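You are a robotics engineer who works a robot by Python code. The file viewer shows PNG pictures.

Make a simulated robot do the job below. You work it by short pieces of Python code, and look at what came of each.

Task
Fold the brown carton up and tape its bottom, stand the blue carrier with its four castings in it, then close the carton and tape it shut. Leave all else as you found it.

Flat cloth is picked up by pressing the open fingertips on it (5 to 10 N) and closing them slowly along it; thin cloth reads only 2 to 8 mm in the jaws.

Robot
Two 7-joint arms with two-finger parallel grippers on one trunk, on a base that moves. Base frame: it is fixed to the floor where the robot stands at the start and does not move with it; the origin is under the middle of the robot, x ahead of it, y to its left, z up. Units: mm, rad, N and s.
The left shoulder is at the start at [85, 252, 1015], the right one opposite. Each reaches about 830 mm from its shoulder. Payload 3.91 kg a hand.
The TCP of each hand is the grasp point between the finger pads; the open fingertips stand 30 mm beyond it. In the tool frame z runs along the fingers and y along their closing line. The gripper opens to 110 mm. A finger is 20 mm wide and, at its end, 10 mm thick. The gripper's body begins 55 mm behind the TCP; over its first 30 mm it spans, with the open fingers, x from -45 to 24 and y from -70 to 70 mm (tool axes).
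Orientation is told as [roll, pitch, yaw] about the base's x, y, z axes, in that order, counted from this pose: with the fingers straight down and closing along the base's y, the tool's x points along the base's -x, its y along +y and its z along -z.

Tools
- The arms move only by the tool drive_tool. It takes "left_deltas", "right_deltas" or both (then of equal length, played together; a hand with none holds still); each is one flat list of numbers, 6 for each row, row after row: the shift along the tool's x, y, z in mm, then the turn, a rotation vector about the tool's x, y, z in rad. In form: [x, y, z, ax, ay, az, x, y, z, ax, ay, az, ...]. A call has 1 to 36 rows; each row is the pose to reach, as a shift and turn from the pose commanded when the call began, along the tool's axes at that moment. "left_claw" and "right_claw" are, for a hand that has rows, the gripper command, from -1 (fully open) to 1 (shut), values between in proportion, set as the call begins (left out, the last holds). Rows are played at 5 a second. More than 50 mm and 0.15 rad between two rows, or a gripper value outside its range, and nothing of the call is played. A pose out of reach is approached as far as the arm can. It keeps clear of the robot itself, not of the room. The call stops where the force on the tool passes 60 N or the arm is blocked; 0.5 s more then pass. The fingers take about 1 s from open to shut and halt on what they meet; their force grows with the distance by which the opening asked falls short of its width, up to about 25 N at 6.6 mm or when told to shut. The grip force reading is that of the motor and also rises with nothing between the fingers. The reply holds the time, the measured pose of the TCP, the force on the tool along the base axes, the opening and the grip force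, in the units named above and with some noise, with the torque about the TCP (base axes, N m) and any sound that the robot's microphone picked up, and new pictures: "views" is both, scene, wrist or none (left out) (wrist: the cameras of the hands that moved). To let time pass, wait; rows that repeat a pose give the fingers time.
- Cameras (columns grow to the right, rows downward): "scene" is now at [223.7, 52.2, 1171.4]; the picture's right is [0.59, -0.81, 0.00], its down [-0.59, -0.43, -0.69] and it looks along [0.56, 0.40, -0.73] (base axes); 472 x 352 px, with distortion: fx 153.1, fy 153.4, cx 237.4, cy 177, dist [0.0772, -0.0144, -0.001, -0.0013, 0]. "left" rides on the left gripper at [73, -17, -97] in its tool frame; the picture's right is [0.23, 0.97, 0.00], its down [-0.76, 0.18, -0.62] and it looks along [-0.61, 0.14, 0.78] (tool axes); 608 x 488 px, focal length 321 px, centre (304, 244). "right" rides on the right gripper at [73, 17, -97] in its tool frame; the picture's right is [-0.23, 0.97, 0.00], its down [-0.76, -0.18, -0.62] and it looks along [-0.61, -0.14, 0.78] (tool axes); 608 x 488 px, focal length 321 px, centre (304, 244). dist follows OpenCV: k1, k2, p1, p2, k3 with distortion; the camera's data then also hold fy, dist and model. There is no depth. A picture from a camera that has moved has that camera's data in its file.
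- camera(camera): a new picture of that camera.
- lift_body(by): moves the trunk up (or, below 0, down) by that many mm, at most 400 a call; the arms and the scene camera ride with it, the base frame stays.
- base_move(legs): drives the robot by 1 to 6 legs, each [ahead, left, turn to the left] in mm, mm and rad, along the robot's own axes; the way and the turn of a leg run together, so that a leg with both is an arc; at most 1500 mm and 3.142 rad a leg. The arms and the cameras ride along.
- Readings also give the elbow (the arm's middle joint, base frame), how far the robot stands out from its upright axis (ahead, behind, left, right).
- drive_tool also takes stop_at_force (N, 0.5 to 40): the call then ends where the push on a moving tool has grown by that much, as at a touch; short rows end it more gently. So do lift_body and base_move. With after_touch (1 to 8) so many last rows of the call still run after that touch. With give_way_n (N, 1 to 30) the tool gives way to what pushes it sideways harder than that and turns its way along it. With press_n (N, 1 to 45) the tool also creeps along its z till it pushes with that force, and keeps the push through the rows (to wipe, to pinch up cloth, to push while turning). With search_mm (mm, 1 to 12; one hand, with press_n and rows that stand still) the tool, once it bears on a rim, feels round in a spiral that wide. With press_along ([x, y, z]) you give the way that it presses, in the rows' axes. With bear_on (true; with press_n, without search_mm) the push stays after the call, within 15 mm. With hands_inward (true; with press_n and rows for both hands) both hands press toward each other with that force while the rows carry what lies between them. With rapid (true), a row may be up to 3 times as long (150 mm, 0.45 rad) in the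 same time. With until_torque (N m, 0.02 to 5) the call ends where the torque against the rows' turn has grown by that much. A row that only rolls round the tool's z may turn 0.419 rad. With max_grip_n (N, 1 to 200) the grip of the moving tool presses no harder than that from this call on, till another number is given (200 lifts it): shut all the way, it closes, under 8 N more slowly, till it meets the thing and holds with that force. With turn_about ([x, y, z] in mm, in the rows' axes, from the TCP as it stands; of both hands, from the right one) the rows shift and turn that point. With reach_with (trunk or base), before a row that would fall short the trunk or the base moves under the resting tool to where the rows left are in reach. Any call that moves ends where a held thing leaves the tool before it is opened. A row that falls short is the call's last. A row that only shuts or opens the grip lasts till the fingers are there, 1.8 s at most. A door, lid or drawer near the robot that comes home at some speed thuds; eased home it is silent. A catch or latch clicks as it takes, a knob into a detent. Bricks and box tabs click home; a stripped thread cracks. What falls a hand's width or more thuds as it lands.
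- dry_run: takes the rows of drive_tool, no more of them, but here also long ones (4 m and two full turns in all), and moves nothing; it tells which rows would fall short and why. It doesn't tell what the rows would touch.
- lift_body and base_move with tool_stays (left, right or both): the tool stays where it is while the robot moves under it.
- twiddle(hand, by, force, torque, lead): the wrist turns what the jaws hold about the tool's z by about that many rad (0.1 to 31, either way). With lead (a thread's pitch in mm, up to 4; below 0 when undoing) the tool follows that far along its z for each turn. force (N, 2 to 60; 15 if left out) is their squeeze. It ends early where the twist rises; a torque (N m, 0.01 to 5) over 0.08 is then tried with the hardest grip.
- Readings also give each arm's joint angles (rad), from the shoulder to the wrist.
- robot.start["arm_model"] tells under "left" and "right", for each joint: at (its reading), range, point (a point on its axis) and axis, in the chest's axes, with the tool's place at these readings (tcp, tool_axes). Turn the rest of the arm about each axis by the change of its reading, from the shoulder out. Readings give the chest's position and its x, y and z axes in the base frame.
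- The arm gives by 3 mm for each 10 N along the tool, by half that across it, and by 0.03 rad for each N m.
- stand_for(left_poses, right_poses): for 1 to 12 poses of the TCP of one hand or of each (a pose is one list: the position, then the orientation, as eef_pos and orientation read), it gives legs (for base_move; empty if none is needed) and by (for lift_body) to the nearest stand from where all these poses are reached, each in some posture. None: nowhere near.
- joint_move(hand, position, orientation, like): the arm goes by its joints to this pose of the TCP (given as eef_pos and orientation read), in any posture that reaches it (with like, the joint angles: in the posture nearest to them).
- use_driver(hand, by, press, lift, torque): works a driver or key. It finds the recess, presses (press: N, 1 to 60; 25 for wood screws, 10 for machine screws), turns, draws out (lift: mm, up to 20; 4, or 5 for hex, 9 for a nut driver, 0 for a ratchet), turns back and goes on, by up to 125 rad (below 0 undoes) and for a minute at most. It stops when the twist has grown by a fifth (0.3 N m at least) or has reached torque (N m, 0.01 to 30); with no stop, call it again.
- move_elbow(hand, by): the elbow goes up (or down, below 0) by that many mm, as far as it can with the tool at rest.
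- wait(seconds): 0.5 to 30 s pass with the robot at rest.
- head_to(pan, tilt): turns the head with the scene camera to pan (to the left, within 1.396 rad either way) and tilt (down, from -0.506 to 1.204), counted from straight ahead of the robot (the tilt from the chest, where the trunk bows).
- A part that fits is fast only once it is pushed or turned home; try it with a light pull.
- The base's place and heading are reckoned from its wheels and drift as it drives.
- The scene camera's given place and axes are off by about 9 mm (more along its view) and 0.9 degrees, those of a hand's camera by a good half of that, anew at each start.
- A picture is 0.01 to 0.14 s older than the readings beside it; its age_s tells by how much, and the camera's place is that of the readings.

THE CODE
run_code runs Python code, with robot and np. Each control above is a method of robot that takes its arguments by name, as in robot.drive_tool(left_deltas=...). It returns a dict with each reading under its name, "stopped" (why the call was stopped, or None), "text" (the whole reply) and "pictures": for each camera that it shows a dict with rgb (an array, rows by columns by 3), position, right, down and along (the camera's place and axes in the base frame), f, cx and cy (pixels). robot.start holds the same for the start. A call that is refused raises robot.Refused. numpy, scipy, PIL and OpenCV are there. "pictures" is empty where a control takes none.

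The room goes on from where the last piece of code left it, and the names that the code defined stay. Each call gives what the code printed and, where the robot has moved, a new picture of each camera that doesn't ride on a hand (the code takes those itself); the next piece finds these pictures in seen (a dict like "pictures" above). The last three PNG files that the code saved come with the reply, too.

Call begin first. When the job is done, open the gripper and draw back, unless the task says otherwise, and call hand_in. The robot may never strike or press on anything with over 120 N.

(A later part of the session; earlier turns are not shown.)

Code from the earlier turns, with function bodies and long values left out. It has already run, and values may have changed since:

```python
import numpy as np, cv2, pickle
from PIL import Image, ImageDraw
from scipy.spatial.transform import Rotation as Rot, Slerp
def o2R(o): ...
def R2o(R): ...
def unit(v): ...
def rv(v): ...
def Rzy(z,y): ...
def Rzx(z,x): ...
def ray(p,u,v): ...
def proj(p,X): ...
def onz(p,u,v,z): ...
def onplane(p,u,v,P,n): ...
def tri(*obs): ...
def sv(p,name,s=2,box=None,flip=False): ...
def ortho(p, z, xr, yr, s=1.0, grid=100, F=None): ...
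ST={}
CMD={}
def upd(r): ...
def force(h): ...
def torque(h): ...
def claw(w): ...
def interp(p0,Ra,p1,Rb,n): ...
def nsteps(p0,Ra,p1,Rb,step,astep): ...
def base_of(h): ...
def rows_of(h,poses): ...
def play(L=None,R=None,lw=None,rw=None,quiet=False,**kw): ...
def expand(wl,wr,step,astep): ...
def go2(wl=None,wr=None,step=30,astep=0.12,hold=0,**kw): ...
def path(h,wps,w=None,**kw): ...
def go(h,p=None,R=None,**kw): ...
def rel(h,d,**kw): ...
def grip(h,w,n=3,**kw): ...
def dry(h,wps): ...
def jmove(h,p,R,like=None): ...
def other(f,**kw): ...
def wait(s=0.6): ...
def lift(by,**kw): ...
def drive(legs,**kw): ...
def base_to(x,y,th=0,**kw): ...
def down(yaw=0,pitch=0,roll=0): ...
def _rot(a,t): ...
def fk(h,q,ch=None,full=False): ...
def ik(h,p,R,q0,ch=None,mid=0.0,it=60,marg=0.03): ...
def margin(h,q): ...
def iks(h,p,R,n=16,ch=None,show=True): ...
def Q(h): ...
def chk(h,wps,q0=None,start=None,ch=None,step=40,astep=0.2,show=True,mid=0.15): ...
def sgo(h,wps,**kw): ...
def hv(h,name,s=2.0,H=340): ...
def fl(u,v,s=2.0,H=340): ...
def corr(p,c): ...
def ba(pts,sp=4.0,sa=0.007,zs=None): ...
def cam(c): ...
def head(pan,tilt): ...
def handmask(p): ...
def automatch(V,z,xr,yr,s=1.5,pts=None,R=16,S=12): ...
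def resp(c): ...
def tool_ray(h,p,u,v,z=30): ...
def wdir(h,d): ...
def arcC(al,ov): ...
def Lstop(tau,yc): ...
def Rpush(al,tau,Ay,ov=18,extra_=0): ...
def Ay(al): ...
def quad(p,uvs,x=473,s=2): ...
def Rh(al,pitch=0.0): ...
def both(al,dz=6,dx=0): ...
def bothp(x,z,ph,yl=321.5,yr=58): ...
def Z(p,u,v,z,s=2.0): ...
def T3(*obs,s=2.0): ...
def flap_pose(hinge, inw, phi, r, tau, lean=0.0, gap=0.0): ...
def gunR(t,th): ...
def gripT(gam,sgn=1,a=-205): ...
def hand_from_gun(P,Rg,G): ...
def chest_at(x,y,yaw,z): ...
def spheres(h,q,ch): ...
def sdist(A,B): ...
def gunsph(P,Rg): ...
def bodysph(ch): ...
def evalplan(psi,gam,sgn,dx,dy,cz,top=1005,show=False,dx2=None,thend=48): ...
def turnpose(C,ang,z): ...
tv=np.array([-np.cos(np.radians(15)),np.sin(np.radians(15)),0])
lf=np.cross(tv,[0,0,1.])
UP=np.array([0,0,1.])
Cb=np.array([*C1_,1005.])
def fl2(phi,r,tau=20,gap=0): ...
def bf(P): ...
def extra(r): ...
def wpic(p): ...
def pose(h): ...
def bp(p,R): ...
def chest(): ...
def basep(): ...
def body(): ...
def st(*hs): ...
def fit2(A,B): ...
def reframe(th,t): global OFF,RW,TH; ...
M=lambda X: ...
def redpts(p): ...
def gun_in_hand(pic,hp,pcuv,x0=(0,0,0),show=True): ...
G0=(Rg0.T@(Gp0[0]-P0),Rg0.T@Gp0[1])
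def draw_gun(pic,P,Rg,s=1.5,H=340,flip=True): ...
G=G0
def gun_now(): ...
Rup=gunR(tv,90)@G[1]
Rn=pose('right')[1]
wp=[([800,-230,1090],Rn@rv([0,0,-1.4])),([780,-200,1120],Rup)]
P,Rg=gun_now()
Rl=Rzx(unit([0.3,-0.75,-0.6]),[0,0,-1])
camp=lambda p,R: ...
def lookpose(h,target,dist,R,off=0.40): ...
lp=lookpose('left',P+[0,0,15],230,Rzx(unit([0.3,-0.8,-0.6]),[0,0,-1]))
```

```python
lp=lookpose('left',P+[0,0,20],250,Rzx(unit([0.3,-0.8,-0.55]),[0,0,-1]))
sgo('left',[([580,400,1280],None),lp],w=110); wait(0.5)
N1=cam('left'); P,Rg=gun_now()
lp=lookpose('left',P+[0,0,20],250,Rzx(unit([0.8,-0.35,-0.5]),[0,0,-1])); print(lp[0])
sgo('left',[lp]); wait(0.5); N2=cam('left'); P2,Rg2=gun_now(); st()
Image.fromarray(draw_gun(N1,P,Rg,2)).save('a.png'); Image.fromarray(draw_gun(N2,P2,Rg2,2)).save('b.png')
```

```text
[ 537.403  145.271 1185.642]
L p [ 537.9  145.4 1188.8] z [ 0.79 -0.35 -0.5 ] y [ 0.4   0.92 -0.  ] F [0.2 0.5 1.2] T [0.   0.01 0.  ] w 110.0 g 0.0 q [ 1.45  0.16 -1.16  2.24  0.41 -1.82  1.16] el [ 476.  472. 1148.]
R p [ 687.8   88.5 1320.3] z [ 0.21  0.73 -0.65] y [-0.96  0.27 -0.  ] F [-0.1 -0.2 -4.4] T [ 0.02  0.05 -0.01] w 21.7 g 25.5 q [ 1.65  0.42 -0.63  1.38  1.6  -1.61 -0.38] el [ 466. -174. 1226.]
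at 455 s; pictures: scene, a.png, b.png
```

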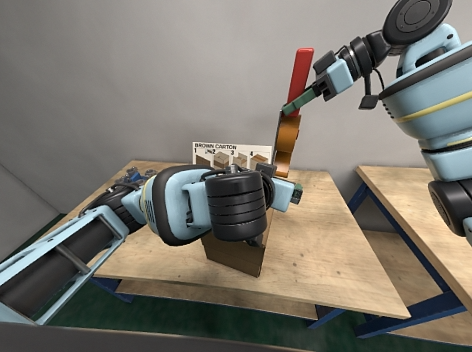

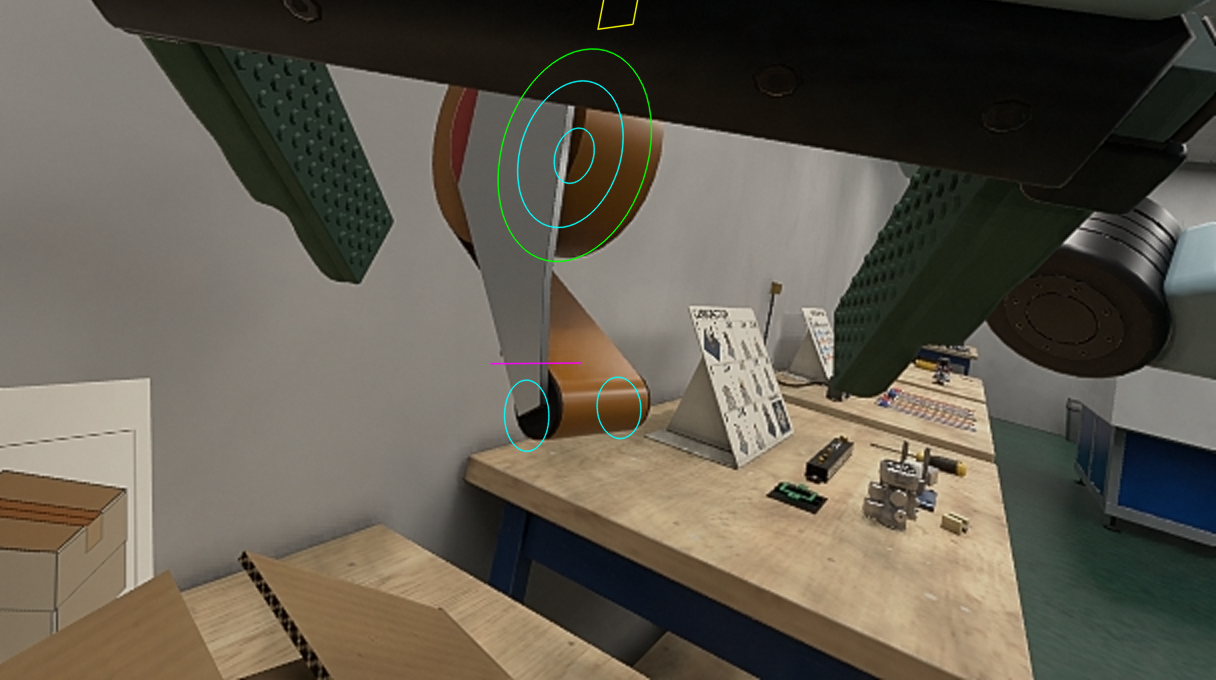

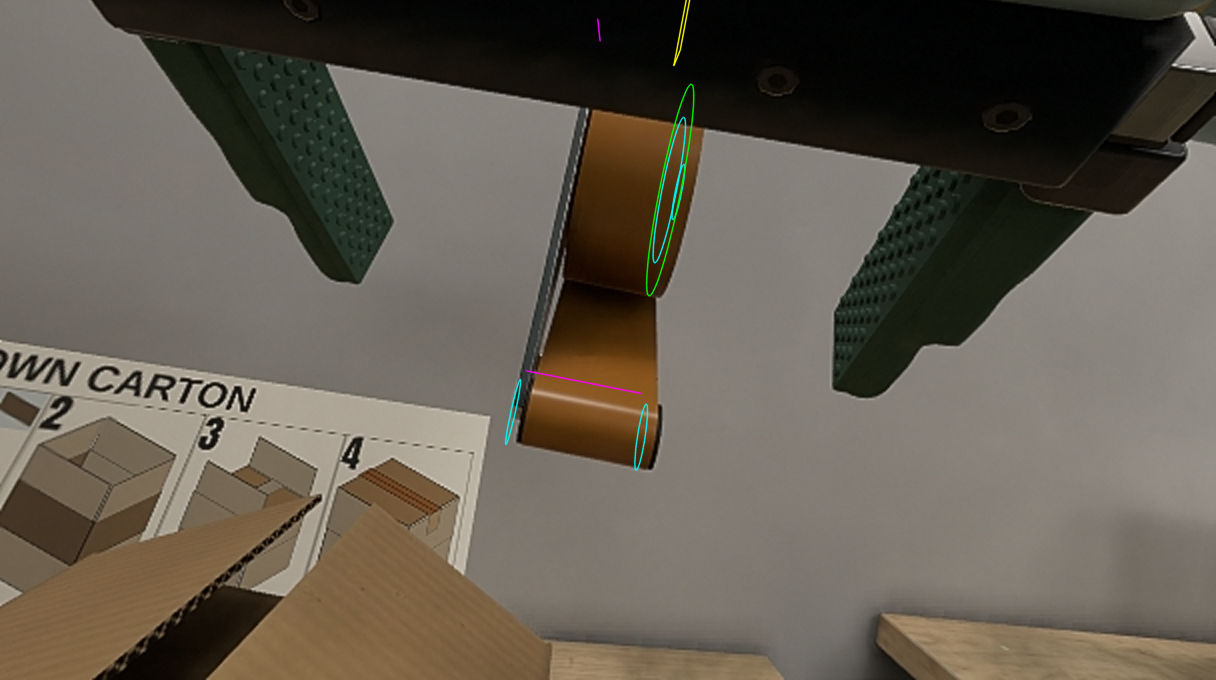

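```python
e1=T3((N1,540,404),(N2,524,411)); e2=T3((N1,629,400),(N2,655,437)); print(e1,e2)
print(Rg2.T@(e1[0]-P2),Rg2.T@(e2[0]-P2))
sgo('left',[([500,260,1230],down(yaw=-0.26,pitch=-0.5))]); 
sgo('left',[(Cb+tv*70+[0,0,150],down(yaw=-0.26,pitch=0.05))]); wait(0.5); st('left')
K1=hv('left','a.png',2)
```

```text
(array([ 662.1,  124.7, 1124.7]), [0.3, 0.3]) (array([ 649.4,   75.3, 1124.1]), [0.1, 0.1])
[ -1.915  -1.903 -21.357] [-1.174 -0.839 29.636]
L p [ 556.4  234.  1155.5] z [-0.05  0.01 -1.  ] y [0.25 0.97 0.  ] F [0.6 0.3 0.4] T [-0.02  0.01 -0.01] w 110.0 g 0.0 q [ 1.92  0.31 -1.43  1.66  1.76 -1.76  1.13] el [ 477.  520. 1290.]
at 459 s; pictures: scene, a.png
```

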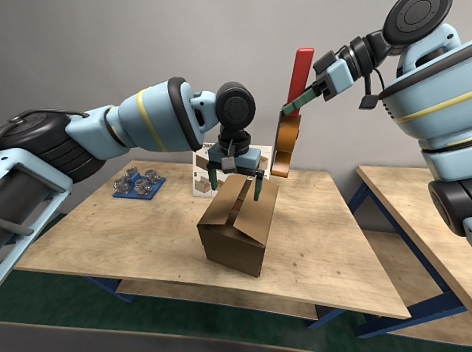

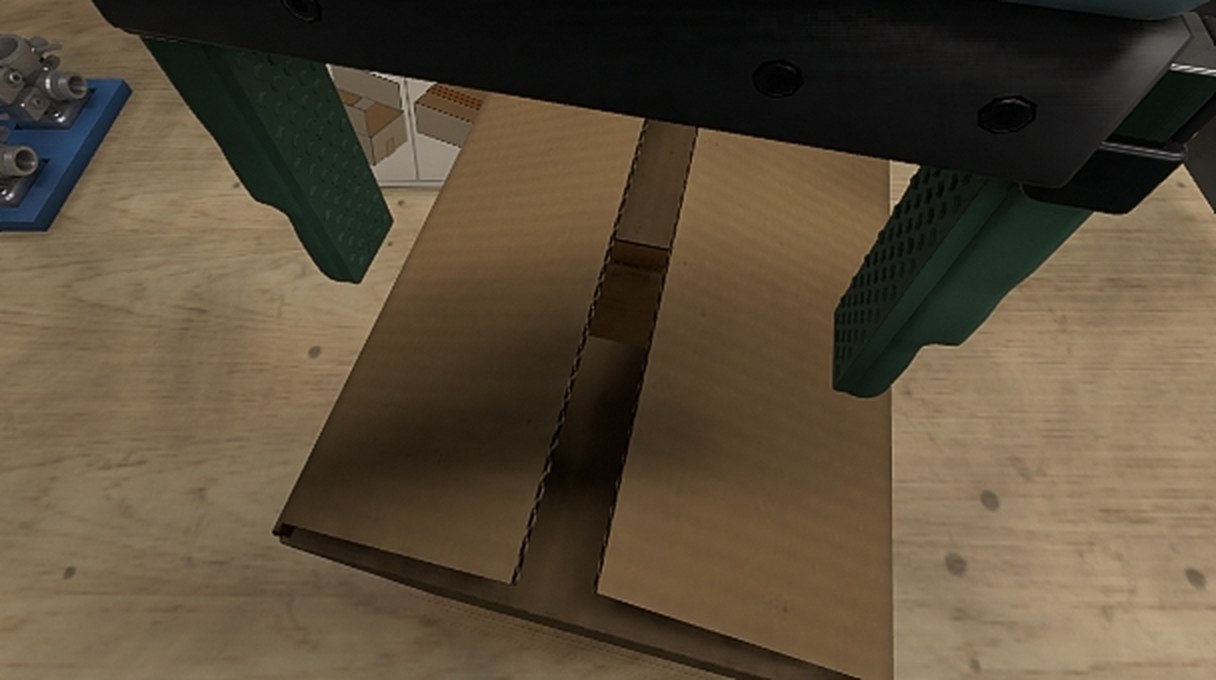

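```python
G=(G0[0]-np.array([-1.5,-1.3,4.0]),G0[1])
l=[bf(Z(K1,*uv,1006.5)) for uv in [(275,529),(486,95)]]; r_=[bf(Z(K1,*uv,1006.5)) for uv in [(892,675),(890,160)]]; n_=[bf(Z(K1,*uv,1002)) for uv in [(281,541),(768,678)]]
print(l,r_,n_)
```

```text
[array([ 128. ,  108.4, 1006.5]), array([ -94.5,  105.9, 1006.5])] [array([ 121.4, -107.7, 1006.5]), array([ -96. , -111.8, 1006.5])] [array([ 131. ,  106.3, 1002. ]), array([ 131. ,  -69.8, 1002. ])]
at 459 s; pictures: none, as the robot has not moved
```

```python
Cb=Cb-1.5*lf; tv=unit(tv+0.015*lf); lf=np.cross(tv,UP); ZTOP=1008.3
def BP(t,l,z): return np.array([*(Cb+tv*t+lf*l)[:2],z])
RLa=Rzy(-UP*np.cos(0.5)-tv*np.sin(0.5),lf)
def La(z,t=92): return BP(t,0,z+10*np.sin(0.5))-RLa[:,2]*30,RLa
sgo('left',[La(1075)],w=76)
r=go('left',*La(1020),step=6,stop_at_force=22,hold=1); st('left')
r=path('left',[(None,None)]*12,press_n=18,press_along=wdir('left',[0,0,-1]),bear_on=True); st('left'); print(bf(pose('left')[0]+RLa[:,2]*30))
K2=hv('left','a.png',2)
```

```text
L p [ 518.4  244.  1052.6] z [ 0.46 -0.13 -0.88] y [0.27 0.96 0.  ] F [-0.7  0.2  5. ] T [ 0.02  0.01 -0.02] w 75.6 g 0.1 q [ 1.79  0.47 -1.66  2.25  1.03 -1.48  1.54] el [ 467.  573. 1241.]
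  off left 11.5 0.008
L p [ 519.   243.1 1039.6] z [ 0.47 -0.13 -0.87] y [0.27 0.96 0.  ] F [ 0.4 -0.4 16. ] T [ 0.02 -0.1   0.05] w 74.9 g 0.0 q [ 1.76  0.47 -1.68  2.25  0.97 -1.47  1.55] el [ 464.  576. 1234.]
[  92.4    0.4 1013.3]
at 465 s; pictures: scene, a.png
```

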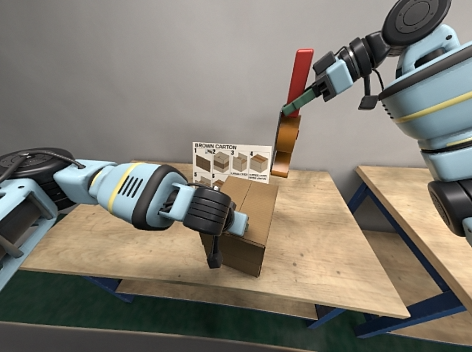

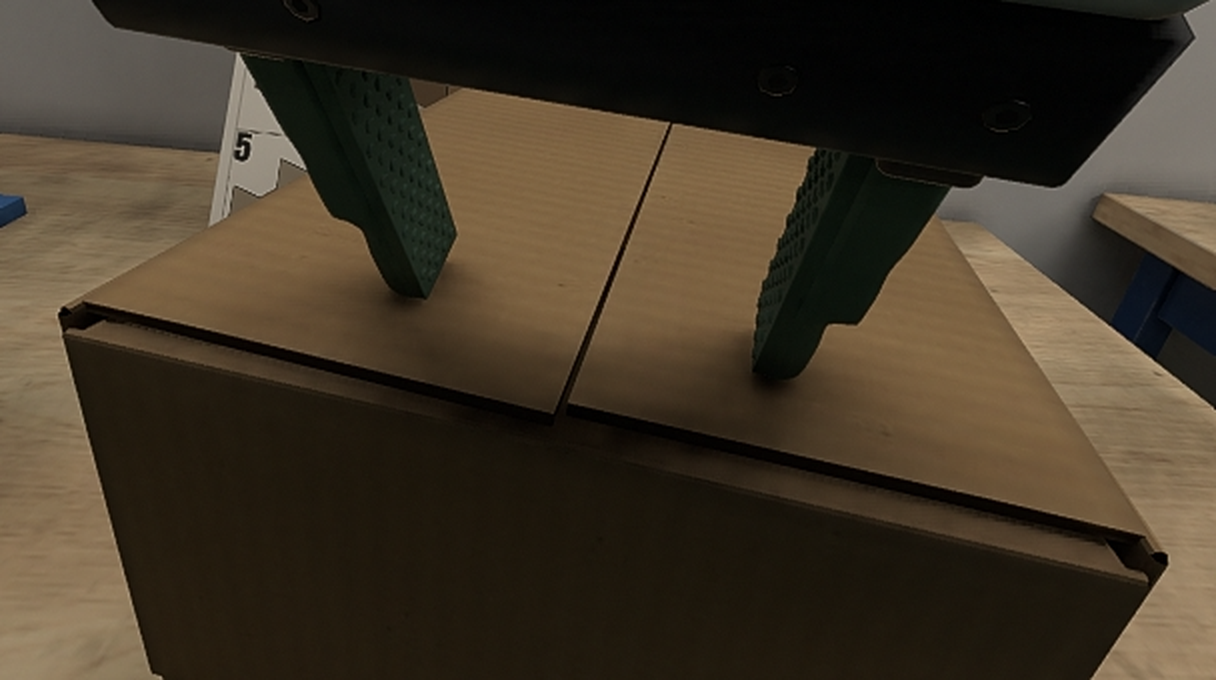

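```python
print([bf(Z(K2,*uv,ZTOP)) for uv in [(560,410),(670,124),(85,302),(1143,538)]],[bf(Z(K2,*uv,1003)) for uv in [(64,331),(1147,580)]])
def GW(t,z,th,l=0.0): return hand_from_gun(BP(t,l,z),gunR(tv,th),G)
def gst():
    P,Rg=gun_now(); th=np.degrees(np.arctan2(-Rg[2,0],-Rg[:,0]@tv)); F=force('right')-np.array([0,0,-3.9]); FL=force('left')
    Tq=torque('right')-np.cross(Rg@(np.array([-122,55,0])-G[0])/1000,[0,0,-3.9])
    print('roller',bf(P),'th',round(th,1),'ntilt',np.degrees([Rg[:,2]@tv,Rg[2,2]]).round(1),'F(t,l,z)',np.round([F@tv,F@lf,F[2]],1),'T',np.round([Tq@tv,Tq@lf,Tq[2]],2),'w',ST['right_width'],'| L F',np.round([FL@tv,FL@lf,FL[2]],1),bf(pose('left')[0]))
wp=[GW(-168,1110,93),GW(-168,953,93)]
chk('right',wp+[GW(-143,953,93),GW(-143,1020,93),GW(-40,1020,80)])
sgo('right',wp,step=15); wait(0.8); gst(); st()
sv(cam('scene'),'a.png',4,box=(150,80,350,260))
```

```text
[array([ 127.4,   -0.9, 1008.3]), array([ -73.4,   -0.4, 1008.3]), array([ 128. ,  103.9, 1008.3]), array([ 125.6, -104.5, 1008.3])] [array([ 132. ,  106.1, 1003. ]), array([ 129.5, -105.3, 1003. ])]
  chk r [ 825.  153. 1304.] err 28.6 m 0.03 [ 2.03 -0.08 -0.82  0.06  1.64 -1.49 -1.04] el [ 467.   -7. 1346.]
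  chk r [ 825.  153. 1147.] err 17.8 m 0.03 [ 1.73 -0.   -0.83  0.29  1.63 -1.33 -1.1 ] el [ 486.  -32. 1245.]
  chk r [ 801.  159. 1147.] err 0.0 m 0.55 [ 1.6   0.15 -0.87  0.74  1.61 -1.3  -0.85] el [ 483.  -83. 1201.]
  chk r [ 801.  159. 1214.] err 0.0 m 0.53 [ 1.73  0.13 -0.88  0.65  1.65 -1.37 -0.82] el [ 486.  -74. 1246.]
  chk r [ 659.  200. 1219.] err 0.0 m 0.66 [ 1.6   0.44 -1.03  1.68  1.43 -1.16 -0.21] el [ 462. -175. 1202.]
  chk r [ 825.  153. 1304.] err 28.6 m 0.03 [ 2.03 -0.08 -0.82  0.06  1.64 -1.49 -1.04] el [ 467.   -7. 1346.]
  chk r [ 825.  153. 1147.] err 17.8 m 0.03 [ 1.73 -0.   -0.83  0.29  1.63 -1.33 -1.1 ] el [ 486.  -32. 1245.]
Traceback (most recent call last):
  File "code97", line 10, in <module>
    sgo('right',wp,step=15); wait(0.8); gst(); st()
    ~~~^^^^^^^^^^^^^^^^^^^^
RuntimeError: not reachable
at 465 s; pictures: none, as the robot has not moved
```

```python
drive([[35,0,0]],tool_stays='both'); body()
r=path('left',[(None,None)]*6,press_n=19,press_along=wdir('left',[0,0,-1]),bear_on=True); gst()
K2=hv('left','a.png',2)
wp=[GW(-120,1070,90),GW(-162,1040,90),GW(-162,953,91)]
chk('right',wp)
```

```text
base [167.624 198.494  -0.004] chest [ 168.  197. 1247.] travel [-495.0, 19.0] t 466.7
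roller [ -61.4  -99.5 1123.8] th 90.1 ntilt [-0.2  0.2] F(t,l,z) [-0.3  0.9 -0.1] T [ 0.01 -0.02 -0.01] w 21.7 | L F [-1.  -0.1 19.4] [ 107.1    0.8 1039.4]
  chk r [ 769.  169. 1266.] err 0.0 m 0.48 [ 1.69  0.29 -0.88  1.17  1.61 -1.37 -0.48] el [ 513. -129. 1234.]
  chk r [ 809.  157. 1236.] err 0.0 m 0.64 [ 1.7   0.24 -0.92  0.94  1.65 -1.34 -0.67] el [ 517. -112. 1236.]
  chk r [ 812.  156. 1148.] err 0.0 m 0.66 [ 1.56  0.27 -0.96  0.99  1.65 -1.23 -0.73] el [ 510. -121. 1189.]
at 468 s; pictures: scene, a.png
```

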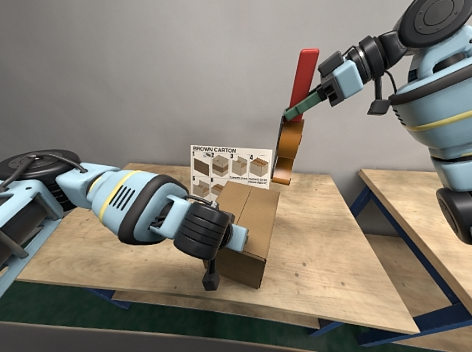

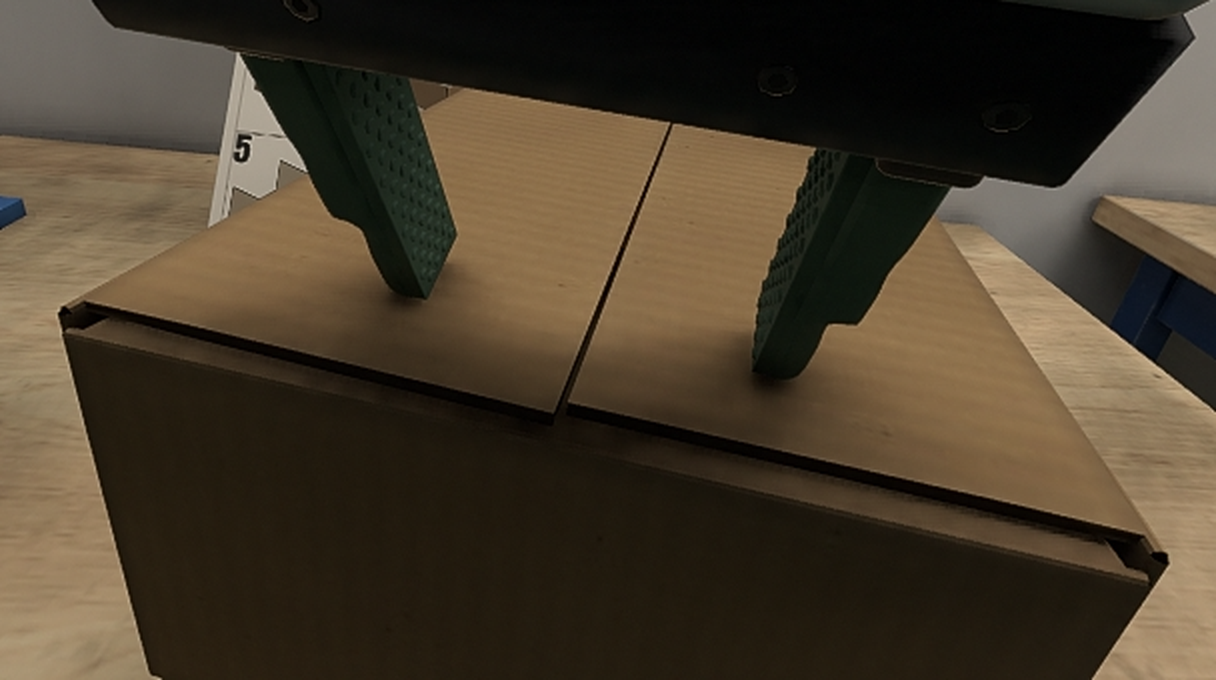

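```python
def rebox(pic,s_near,s_far,w1,w2,ztop,s=2.0,half=131.0):
    global Cb,tv,lf
    a=onz(pic,*fl(*s_near,s),ztop); b=onz(pic,*fl(*s_far,s),ztop); w=(onz(pic,*fl(*w1,s),ztop-5.3)+onz(pic,*fl(*w2,s),ztop-5.3))/2
    t=unit((a-b)*[1,1,0]); c=a+t*((w-a)@t-half); print('shift',bf(c),'rot',round(float(np.cross(tv,t)[2]),4)); Cb=c; tv=t; lf=np.cross(tv,UP)
rebox(K2,(560,410),(670,124),(64,331),(1147,580),ZTOP)
wp=[GW(-120,1070,90),GW(-162,1040,90),GW(-162,953,91)]
sgo('right',wp,step=12); wait(0.8); gst()
r=go('right',*GW(-136,953,91),step=1.5,stop_at_force=2.5); wait(0.6); gst()
VR=hv('right','b.png',1.5)
```

```text
shift [  -0.7   -0.5 1008.3] rot 0.0018
roller [-159.2   -3.   953.8] th 91.1 ntilt [-0.   0.1] F(t,l,z) [ 0.6 -0.2 -0.3] T [ 0.   -0.04  0.  ] w 21.7 | L F [-1.9 -0.6 18.7] [ 107.8    1.5 1039.4]
  off right 7.3 0.014
  >> stopped in row 16 (right hand): the force on the tool changed by as much as was asked; the commanded pose now lies on the row's line, as far along as the tool got 
roller [-145.3    3.2  952.3] th 90.1 ntilt [-0.1 -0.1] F(t,l,z) [-2.2  0.2 -0.1] T [-0.05 -0.44  0.02] w 21.7 | L F [-1.   0.1 18.7] [ 107.9    1.5 1039.4]
at 478 s; pictures: scene, b.png
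```

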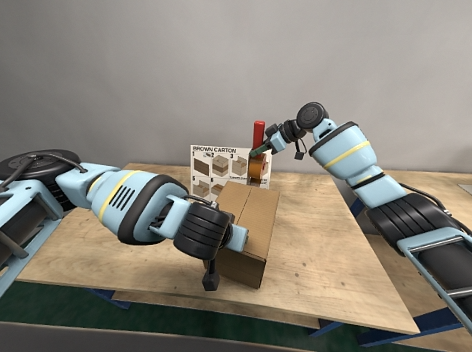

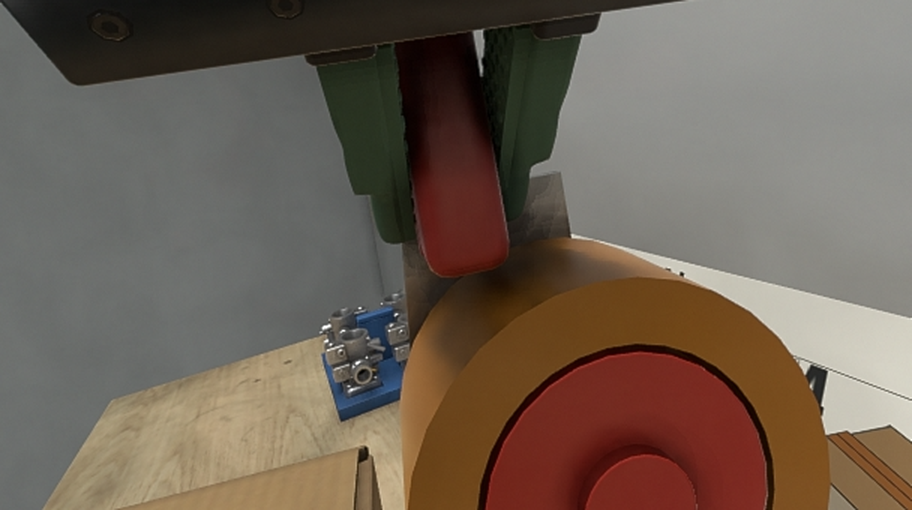

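```python
def gmove(dt=0,dl=0,dz=0,th=None,step=2,astep=0.03,press=None,pdir=None,hold=1,**kw):
    ph,Rh_=base_of('right'); Rg=Rh_@G[1].T; P=ph-Rg@G[0]
    P1=P+tv*dt+lf*dl+UP*dz; R1=Rg if th is None else gunR(tv,th)
    n=nsteps(P,Rg,P1,R1,step,astep); W=[hand_from_gun(a,b,G) for a,b in interp(P,Rg,P1,R1,n)]; W+=[W[-1]]*hold
    if press: kw.update(press_n=press,press_along=wdir('right',pdir))
    assert len(W)<=36
    r=play(None,W,quiet=True,**kw)
    if r['stopped'] or extra(r).strip(' |'): print('  >>',r['stopped'],extra(r))
    gst(); return r
gmove(dl=-2,th=91,press=4.5,pdir=tv,hold=8)
gmove(dz=15,press=4.5,pdir=tv,hold=3,step=1.5)
VR=hv('right','b.png',1.5)
```

```text
>> None heard: rip
roller [-143.8    2.   952.2] th 90.4 ntilt [ 0.  -0.1] F(t,l,z) [-4.   1.   0.5] T [-0.01 -0.78  0.06] w 21.7 | L F [-0.2  0.7 19.2] [ 108.3    1.4 1039.4]
roller [-143.7   -0.1  966. ] th 90.1 ntilt [-0.1  0. ] F(t,l,z) [-4.4 -0.1  0. ] T [ 0.   -0.77  0.04] w 21.7 | L F [ 0.5  0.5 19.3] [ 108.7    1.  1040. ]
at 484 s; pictures: scene, b.png
```

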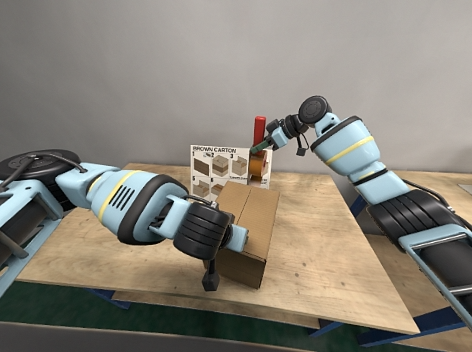

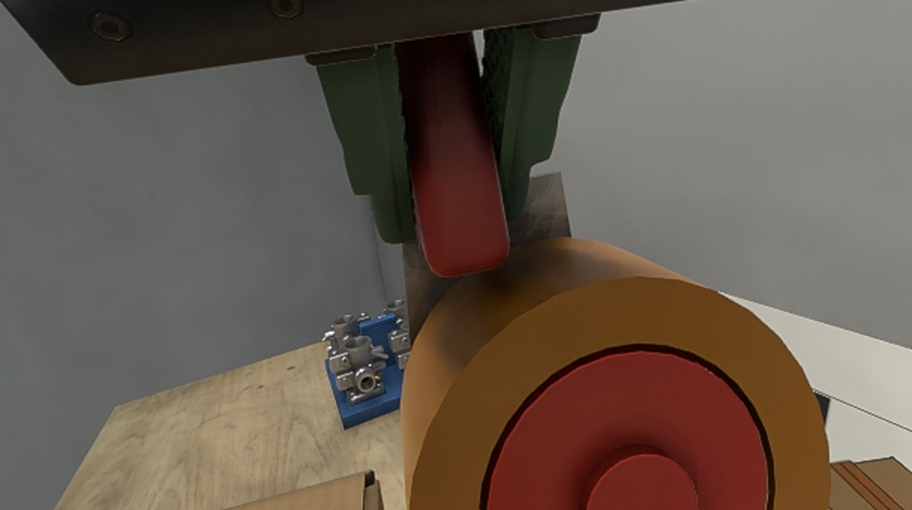

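```python
z=bf(gun_now()[0])[2]
gmove(dz=1003-z,press=4.5,pdir=tv,hold=1,step=2)
for a0 in (0,30,60):
    am=np.radians(a0+15); ch_=2*16*np.sin(np.radians(15))
    gmove(dt=ch_*np.sin(am),dz=ch_*np.cos(am),press=4.0,pdir=tv*np.cos(am)-UP*np.sin(am),step=1.2,hold=2)
sv(cam('scene'),'a.png',6,box=(200,130,320,220)); VR=hv('right','b.png',1.5)
```

```text
>> None heard: rip, rip
roller [-143.4    0.3 1004. ] th 90.5 ntilt [-0.2 -0.1] F(t,l,z) [-3.5 -0.2  0.1] T [-0.02 -0.75  0.02] w 22.2 | L F [ 0.6  0.8 20.1] [ 108.9    0.9 1040. ]
  >> None heard: rip
roller [-137.2    1.1 1014.9] th 91.1 ntilt [-0.1 -0.1] F(t,l,z) [-1.8 -0.3  3.3] T [ 0.01 -0.38  0.04] w 22.2 | L F [-1.1  0.3 18.1] [ 108.6    0.7 1039.2]
roller [-129.1    1.3 1020.3] th 91.5 ntilt [-0.2 -0.1] F(t,l,z) [-0.8 -0.3  4.4] T [ 0.03 -0.17  0.  ] w 21.9 | L F [-0.9 -0.1 18. ] [ 108.7    0.7 1039.2]
roller [-119.5    1.7 1021.3] th 91.9 ntilt [-0.1 -0.2] F(t,l,z) [-1.4 -0.5  4.6] T [-0.05  0.04  0.01] w 21.9 | L F [-2.   0.5 17.8] [ 108.7    0.7 1039.2]
at 494 s; pictures: scene, a.png, b.png
```

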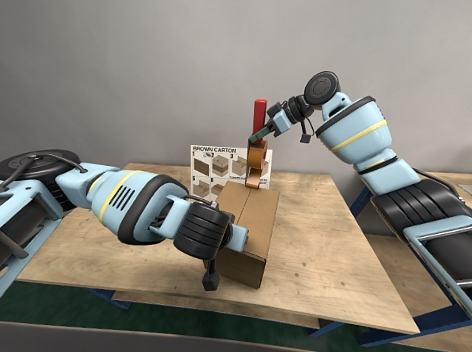

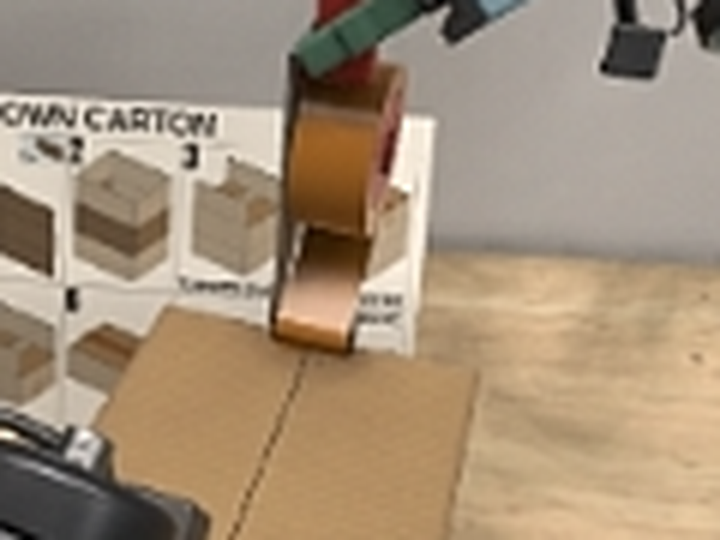

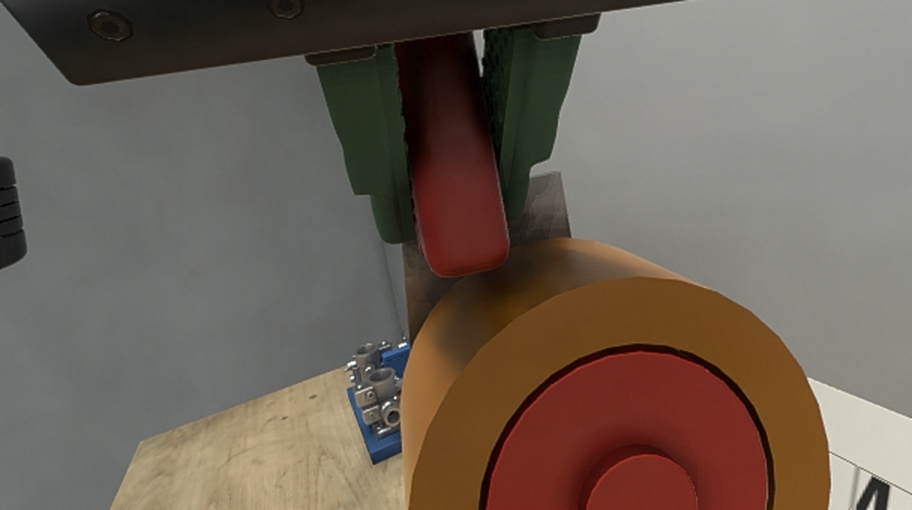

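```python
l=bf(gun_now()[0])[1]
gmove(dt=30,dl=-l,th=88,press=8,pdir=-UP,step=2.5,hold=1)
gmove(dt=70,th=78,press=8,pdir=-UP,step=3,hold=1)
sv(cam('scene'),'a.png',6,box=(190,130,310,240)); VR=hv('right','b.png',1.5); K3=hv('left','c.png',1.5)
```

```text
>> None heard: rip
roller [ -88.3    0.  1021.2] th 88.3 ntilt [ 0.  -0.3] F(t,l,z) [-1.   0.5  8.6] T [-0.12  0.02 -0.03] w 21.9 | L F [-1.3  0.2 18. ] [ 108.7    0.7 1039.2]
  >> None heard: rip, rip, rip, rip
roller [ -21.3   -0.7 1020.1] th 77.1 ntilt [0.3 0.2] F(t,l,z) [-0.1 -0.7  9.2] T [-0.09 -0.33  0.02] w 21.9 | L F [-1.3  0.4 18.1] [ 108.8    0.7 1039.2]
at 502 s; pictures: scene, a.png, b.png, c.png
```

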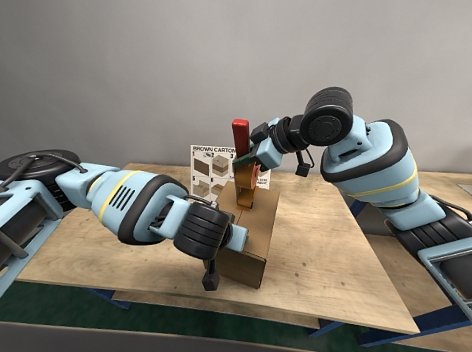

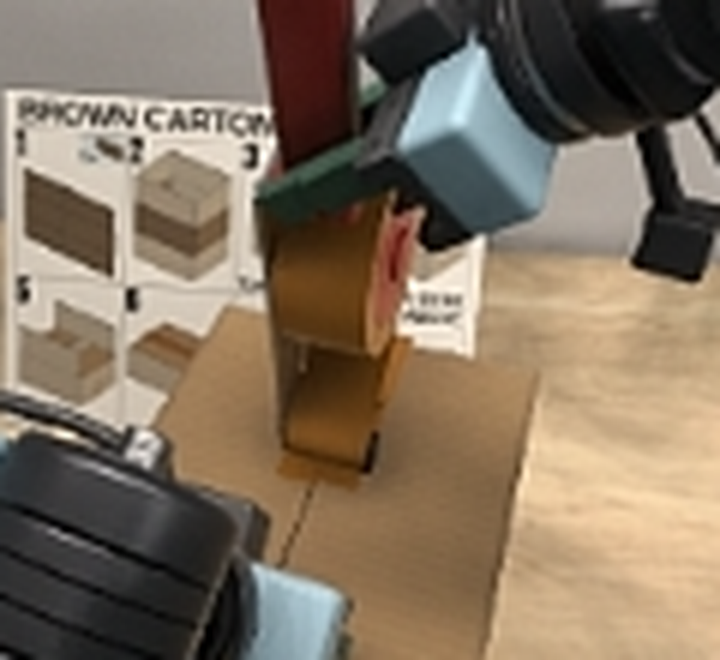

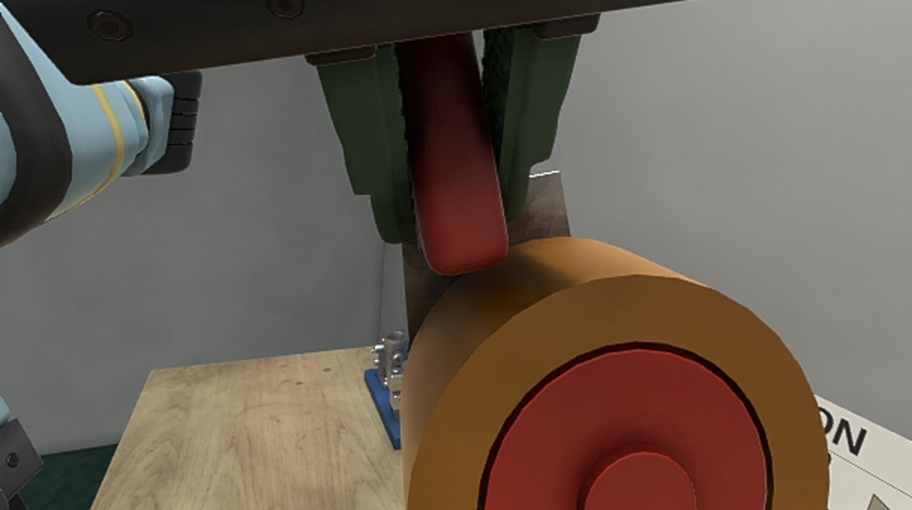

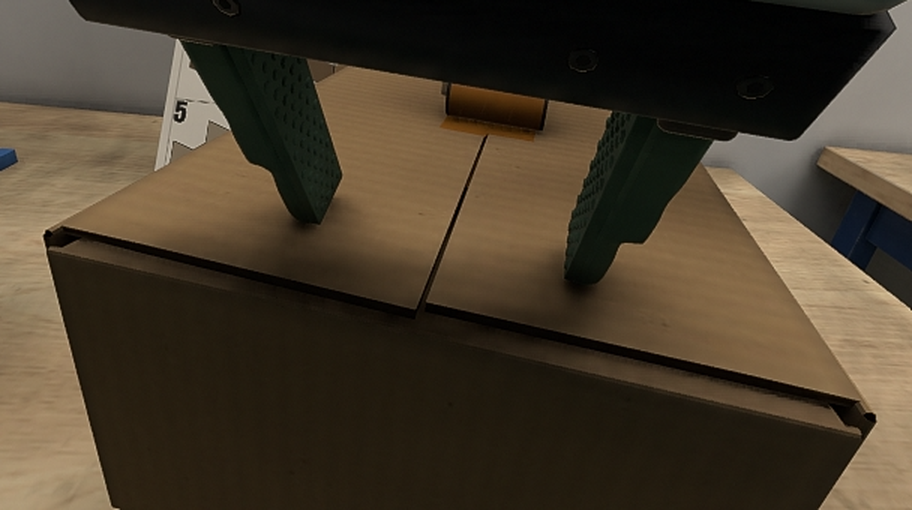

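```python
def Lb(z,t=50,l=68,side=0.7,fwd=0.35):
    R=Rzx(-UP-lf*side-tv*fwd,lf); R=Rzy(R[:,2],R[:,1]*[1,1,0]-0*UP) if False else R
    low=min((R@[x,y,30])[2] for x in (-10,10) for y in (-10,10)); c=BP(t,l,z)
    p=c-R[:,2]*30; p[2]=z-low; return p,R
def simtape(bx,by,cz,ztop,K,Lp,qr=None,ql=None):
    ch=chest_at(bx,by,0,cz); qr=Q('right') if qr is None else qr; ql=np.array([1.8,0.5,-1.4,1.3,1.8,-1.3,-0.8]) if ql is None else ql
    for t,z,th in K:
        P=BP(t,0,ztop+z); Rg=gunR(tv,th); qr,e1=ik('right',*hand_from_gun(P,Rg,G),qr,ch,mid=0.3,it=32); ql,e2=ik('left',*Lp,ql,ch,mid=0.3,it=28)
        sr=np.vstack([spheres('right',qr,ch),gunsph(P,Rg)]); print('  ',t,z,th,round(e1),round(e2),qr.round(2),ql.round(2),round(sdist(sr,spheres('left',ql,ch))),round(sdist(sr[5:],bodysph(ch))))
K=[(25,12,78),(143,12,48),(143,-55,48),(143,-55,70)]
for bx,by in [(10,198),(-30,198),(-30,240)]:
    print(bx,by); simtape(bx,by,1247,ZTOP,K,Lb(ZTOP))
P=BP(25,0,1020);Rg=gunR(tv,80); q,e=ik('right',*hand_from_gun(P,Rg,G),Q('right'))
print(sdist(np.vstack([spheres('right',q,chest()),gunsph(P,Rg)]),spheres('left',Q('left'),chest())),q)
```

```text
10 198
   25 12 78 0 0 [ 1.58  0.29 -0.91  1.47  1.33 -1.24 -0.37] [ 1.54  0.6  -1.3   1.39  1.75 -1.12 -1.28] 32 253
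   143 12 48 0 0 [ 1.65  0.29 -1.31  2.32  0.61 -1.41  0.31] [ 1.52  0.59 -1.26  1.39  1.73 -1.14 -1.27] 38 55
   143 -55 48 0 0 [ 1.55  0.32 -1.47  2.32  0.41 -1.34  0.36] [ 1.5   0.59 -1.23  1.39  1.71 -1.15 -1.27] 32 51
   143 -55 70 0 0 [ 1.62  0.44 -1.3   2.07  0.97 -1.05  0.22] [ 1.49  0.58 -1.21  1.39  1.69 -1.17 -1.27] 19 130
-30 198
   25 12 78 0 0 [ 1.62  0.22 -0.9   1.26  1.36 -1.22 -0.51] [ 1.56  0.48 -1.28  1.15  1.78 -1.17 -1.41] 32 280
   143 12 48 0 0 [ 1.6   0.31 -1.26  2.21  0.63 -1.33  0.18] [ 1.54  0.48 -1.23  1.15  1.75 -1.19 -1.41] 38 82
   143 -55 48 0 0 [ 1.49  0.34 -1.39  2.21  0.44 -1.24  0.22] [ 1.53  0.47 -1.21  1.15  1.73 -1.21 -1.4 ] 32 79
   143 -55 70 0 0 [ 1.58  0.41 -1.25  1.93  1.03 -1.03  0.07] [ 1.52  0.47 -1.18  1.15  1.71 -1.22 -1.4 ] 19 158
-30 240
   25 12 78 0 0 [ 1.59  0.31 -0.86  1.31  1.4  -1.25 -0.55] [ 1.57  0.4  -1.29  1.12  1.75 -1.14 -1.35] 32 287
   143 12 48 0 0 [ 1.54  0.43 -1.19  2.3   0.67 -1.32  0.12] [ 1.55  0.4  -1.25  1.12  1.72 -1.16 -1.35] 38 85
   143 -55 48 0 0 [ 1.42  0.47 -1.32  2.3   0.47 -1.22  0.14] [ 1.54  0.39 -1.22  1.12  1.69 -1.18 -1.35] 32 82
   143 -55 70 0 0 [ 1.54  0.53 -1.2   2.    1.09 -1.03 -0.  ] [ 1.53  0.39 -1.2   1.12  1.68 -1.19 -1.34] 19 163
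56.28360548431479 [ 1.382  0.345 -0.789  2.038  1.199 -1.447  0.034]
at 502 s; pictures: none, as the robot has not moved
```

```python
gmove(dt=40,th=80,press=8,pdir=-UP,step=3,hold=1)
r=drive([[-175,0,0]],tool_stays='both'); body(); gst(); st()
K3=hv('left','c.png',2)
```

```text
>> None heard: rip
roller [  18.5   -1.6 1019.2] th 80.2 ntilt [-0.2 -0. ] F(t,l,z) [ 0.3 -0.2  6.5] T [-0.09 -0.22  0.  ] w 21.9 | L F [-1.2  0.7 18.2] [ 108.8    0.7 1039.2]
  >> None heard: rip
base [ -6.661 193.914  -0.016] chest [ -11.  198. 1245.] travel [-495.0, 19.0] t 509.8
roller [  19.5   -6.4 1021.1] th 80.2 ntilt [ 0.2 -0.2] F(t,l,z) [-0.2  0.3  9.1] T [-0.04 -0.14 -0.04] w 21.9 | L F [-5.8 -0.3 16.5] [ 106.8   -5.  1038.7]
L p [ 518.   237.1 1038.7] z [ 0.47 -0.14 -0.87] y [0.29 0.96 0.  ] F [ 5.5 -1.9 16.5] T [-0.08 -0.27  0.11] w 75.3 g 0.0 q [ 1.74  0.42 -1.64  1.75  1.06 -1.25  1.14] el [ 333.  554. 1230.]
R p [ 600.8  208.3 1219.9] z [ 0.32  0.71 -0.63] y [-0.95  0.27 -0.17] F [0.3 0.3 5.2] T [ 0.03 -0.02 -0.04] w 21.9 g 25.4 q [ 1.53  0.17 -0.77  1.24  1.3  -1.31 -0.54] el [ 332.  -94. 1182.]
at 510 s; pictures: scene, c.png
```

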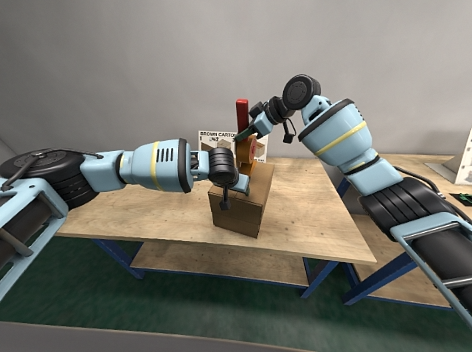

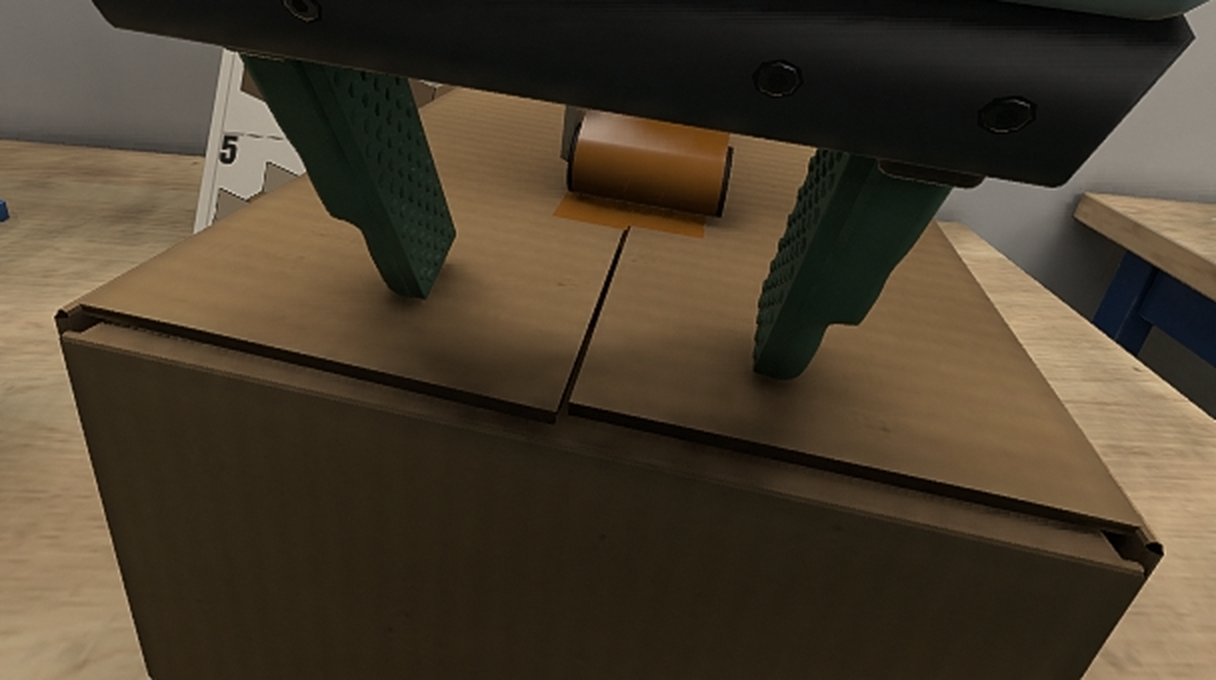

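```python
rebox(K3,(563,409),(628,230),(62,334),(1141,571),ZTOP); gst()
print('roller ends seen',bf(Z(K3,570,190,ZTOP)),bf(Z(K3,722,215,ZTOP)))
CMD['left']=None
rel('left',[0,0,8],step=1.5,hold=2); gst()
rel('left',[0,0,25],step=5,hold=1); gst()
K4=hv('left','c.png',1.5)
```

```text
shift [  -2.5   -7.9 1008.3] rot -0.0053
roller [  22.     1.3 1021.1] th 80.2 ntilt [-0.2 -0.2] F(t,l,z) [-0.2  0.3  9.1] T [-0.04 -0.14 -0.04] w 21.9 | L F [-5.8 -0.3 16.5] [ 109.3    2.3 1038.7]
roller ends seen [  22.    24.1 1008.3] [  20.5  -28.7 1008.3]
  off left 7.8 0.016
roller [  22.9    2.3 1021. ] th 80.4 ntilt [-0.  -0.1] F(t,l,z) [0.7 0.1 2.1] T [0.   0.05 0.01] w 21.9 | L F [-2.4  0.9  3.8] [ 109.1    1.8 1038.9]
roller [  22.8    2.2 1021.1] th 80.4 ntilt [-0.  -0.1] F(t,l,z) [-0.  -0.2  0.4] T [0.03 0.01 0.02] w 21.9 | L F [0.2 0.8 0.2] [ 110.1    1.9 1060.5]
at 513 s; pictures: scene, c.png
```

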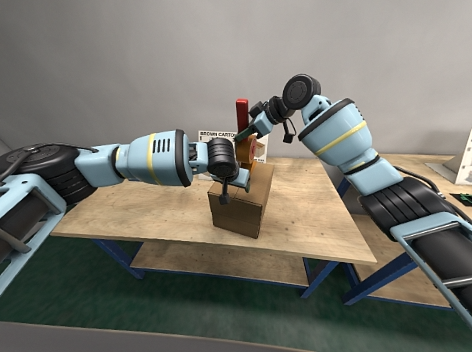

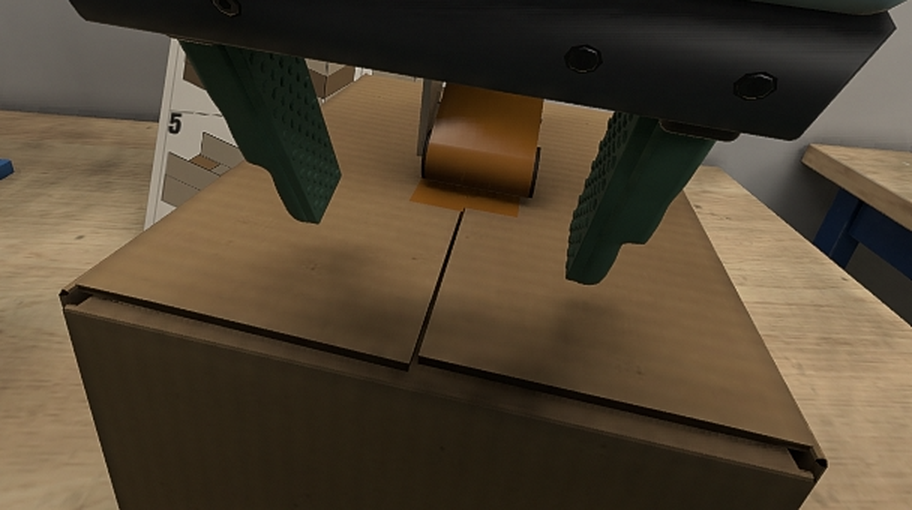

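```python
Lp=Lb(ZTOP+45,t=55,l=76,side=0.85)
wp=[(pose('left')[0]+lf*90+UP*30,None),(Lp[0]+lf*25,Lp[1]),Lp]
sgo('left',wp,w=0,step=15)
r=go('left',*Lb(ZTOP-6,t=55,l=76,side=0.85),step=3,stop_at_force=4)
r=path('left',[(None,None)]*10,press_n=18,press_along=wdir('left',[0,0,-1]),bear_on=True); gst(); st()
K4=hv('left','c.png',2)
```

```text
off left 4.1 0.005
  off left 6.2 0.002
  >> stopped in row 18 (left hand): the force on the tool changed by as much as was asked; the commanded pose now lies on the row's line, as far along as the tool got 
roller [  23.2    1.4 1020.6] th 80.4 ntilt [0. 0.] F(t,l,z) [-0.  -0.1  0. ] T [-0.02  0.03 -0.02] w 21.9 | L F [ 0.8  1.  17.1] [  62.3   97.1 1036.7]
L p [ 589.4  315.2 1036.7] z [ 0.08 -0.68 -0.73] y [ 0.9  -0.25  0.34] F [-0.5  1.2 17.1] T [-0.18 -0.06 -0.01] w 0.0 g 18.1 q [ 1.52  0.56 -1.32  1.18  1.94 -1.12 -1.5 ] el [ 307.  596. 1176.]
R p [ 600.2  209.3 1219.4] z [ 0.32  0.7  -0.64] y [-0.95  0.27 -0.17] F [-0.  -0.1 -3.9] T [ 0.05  0.15 -0.02] w 21.9 g 25.0 q [ 1.53  0.17 -0.77  1.23  1.3  -1.32 -0.54] el [ 336.  -95. 1185.]
at 526 s; pictures: scene, c.png
```

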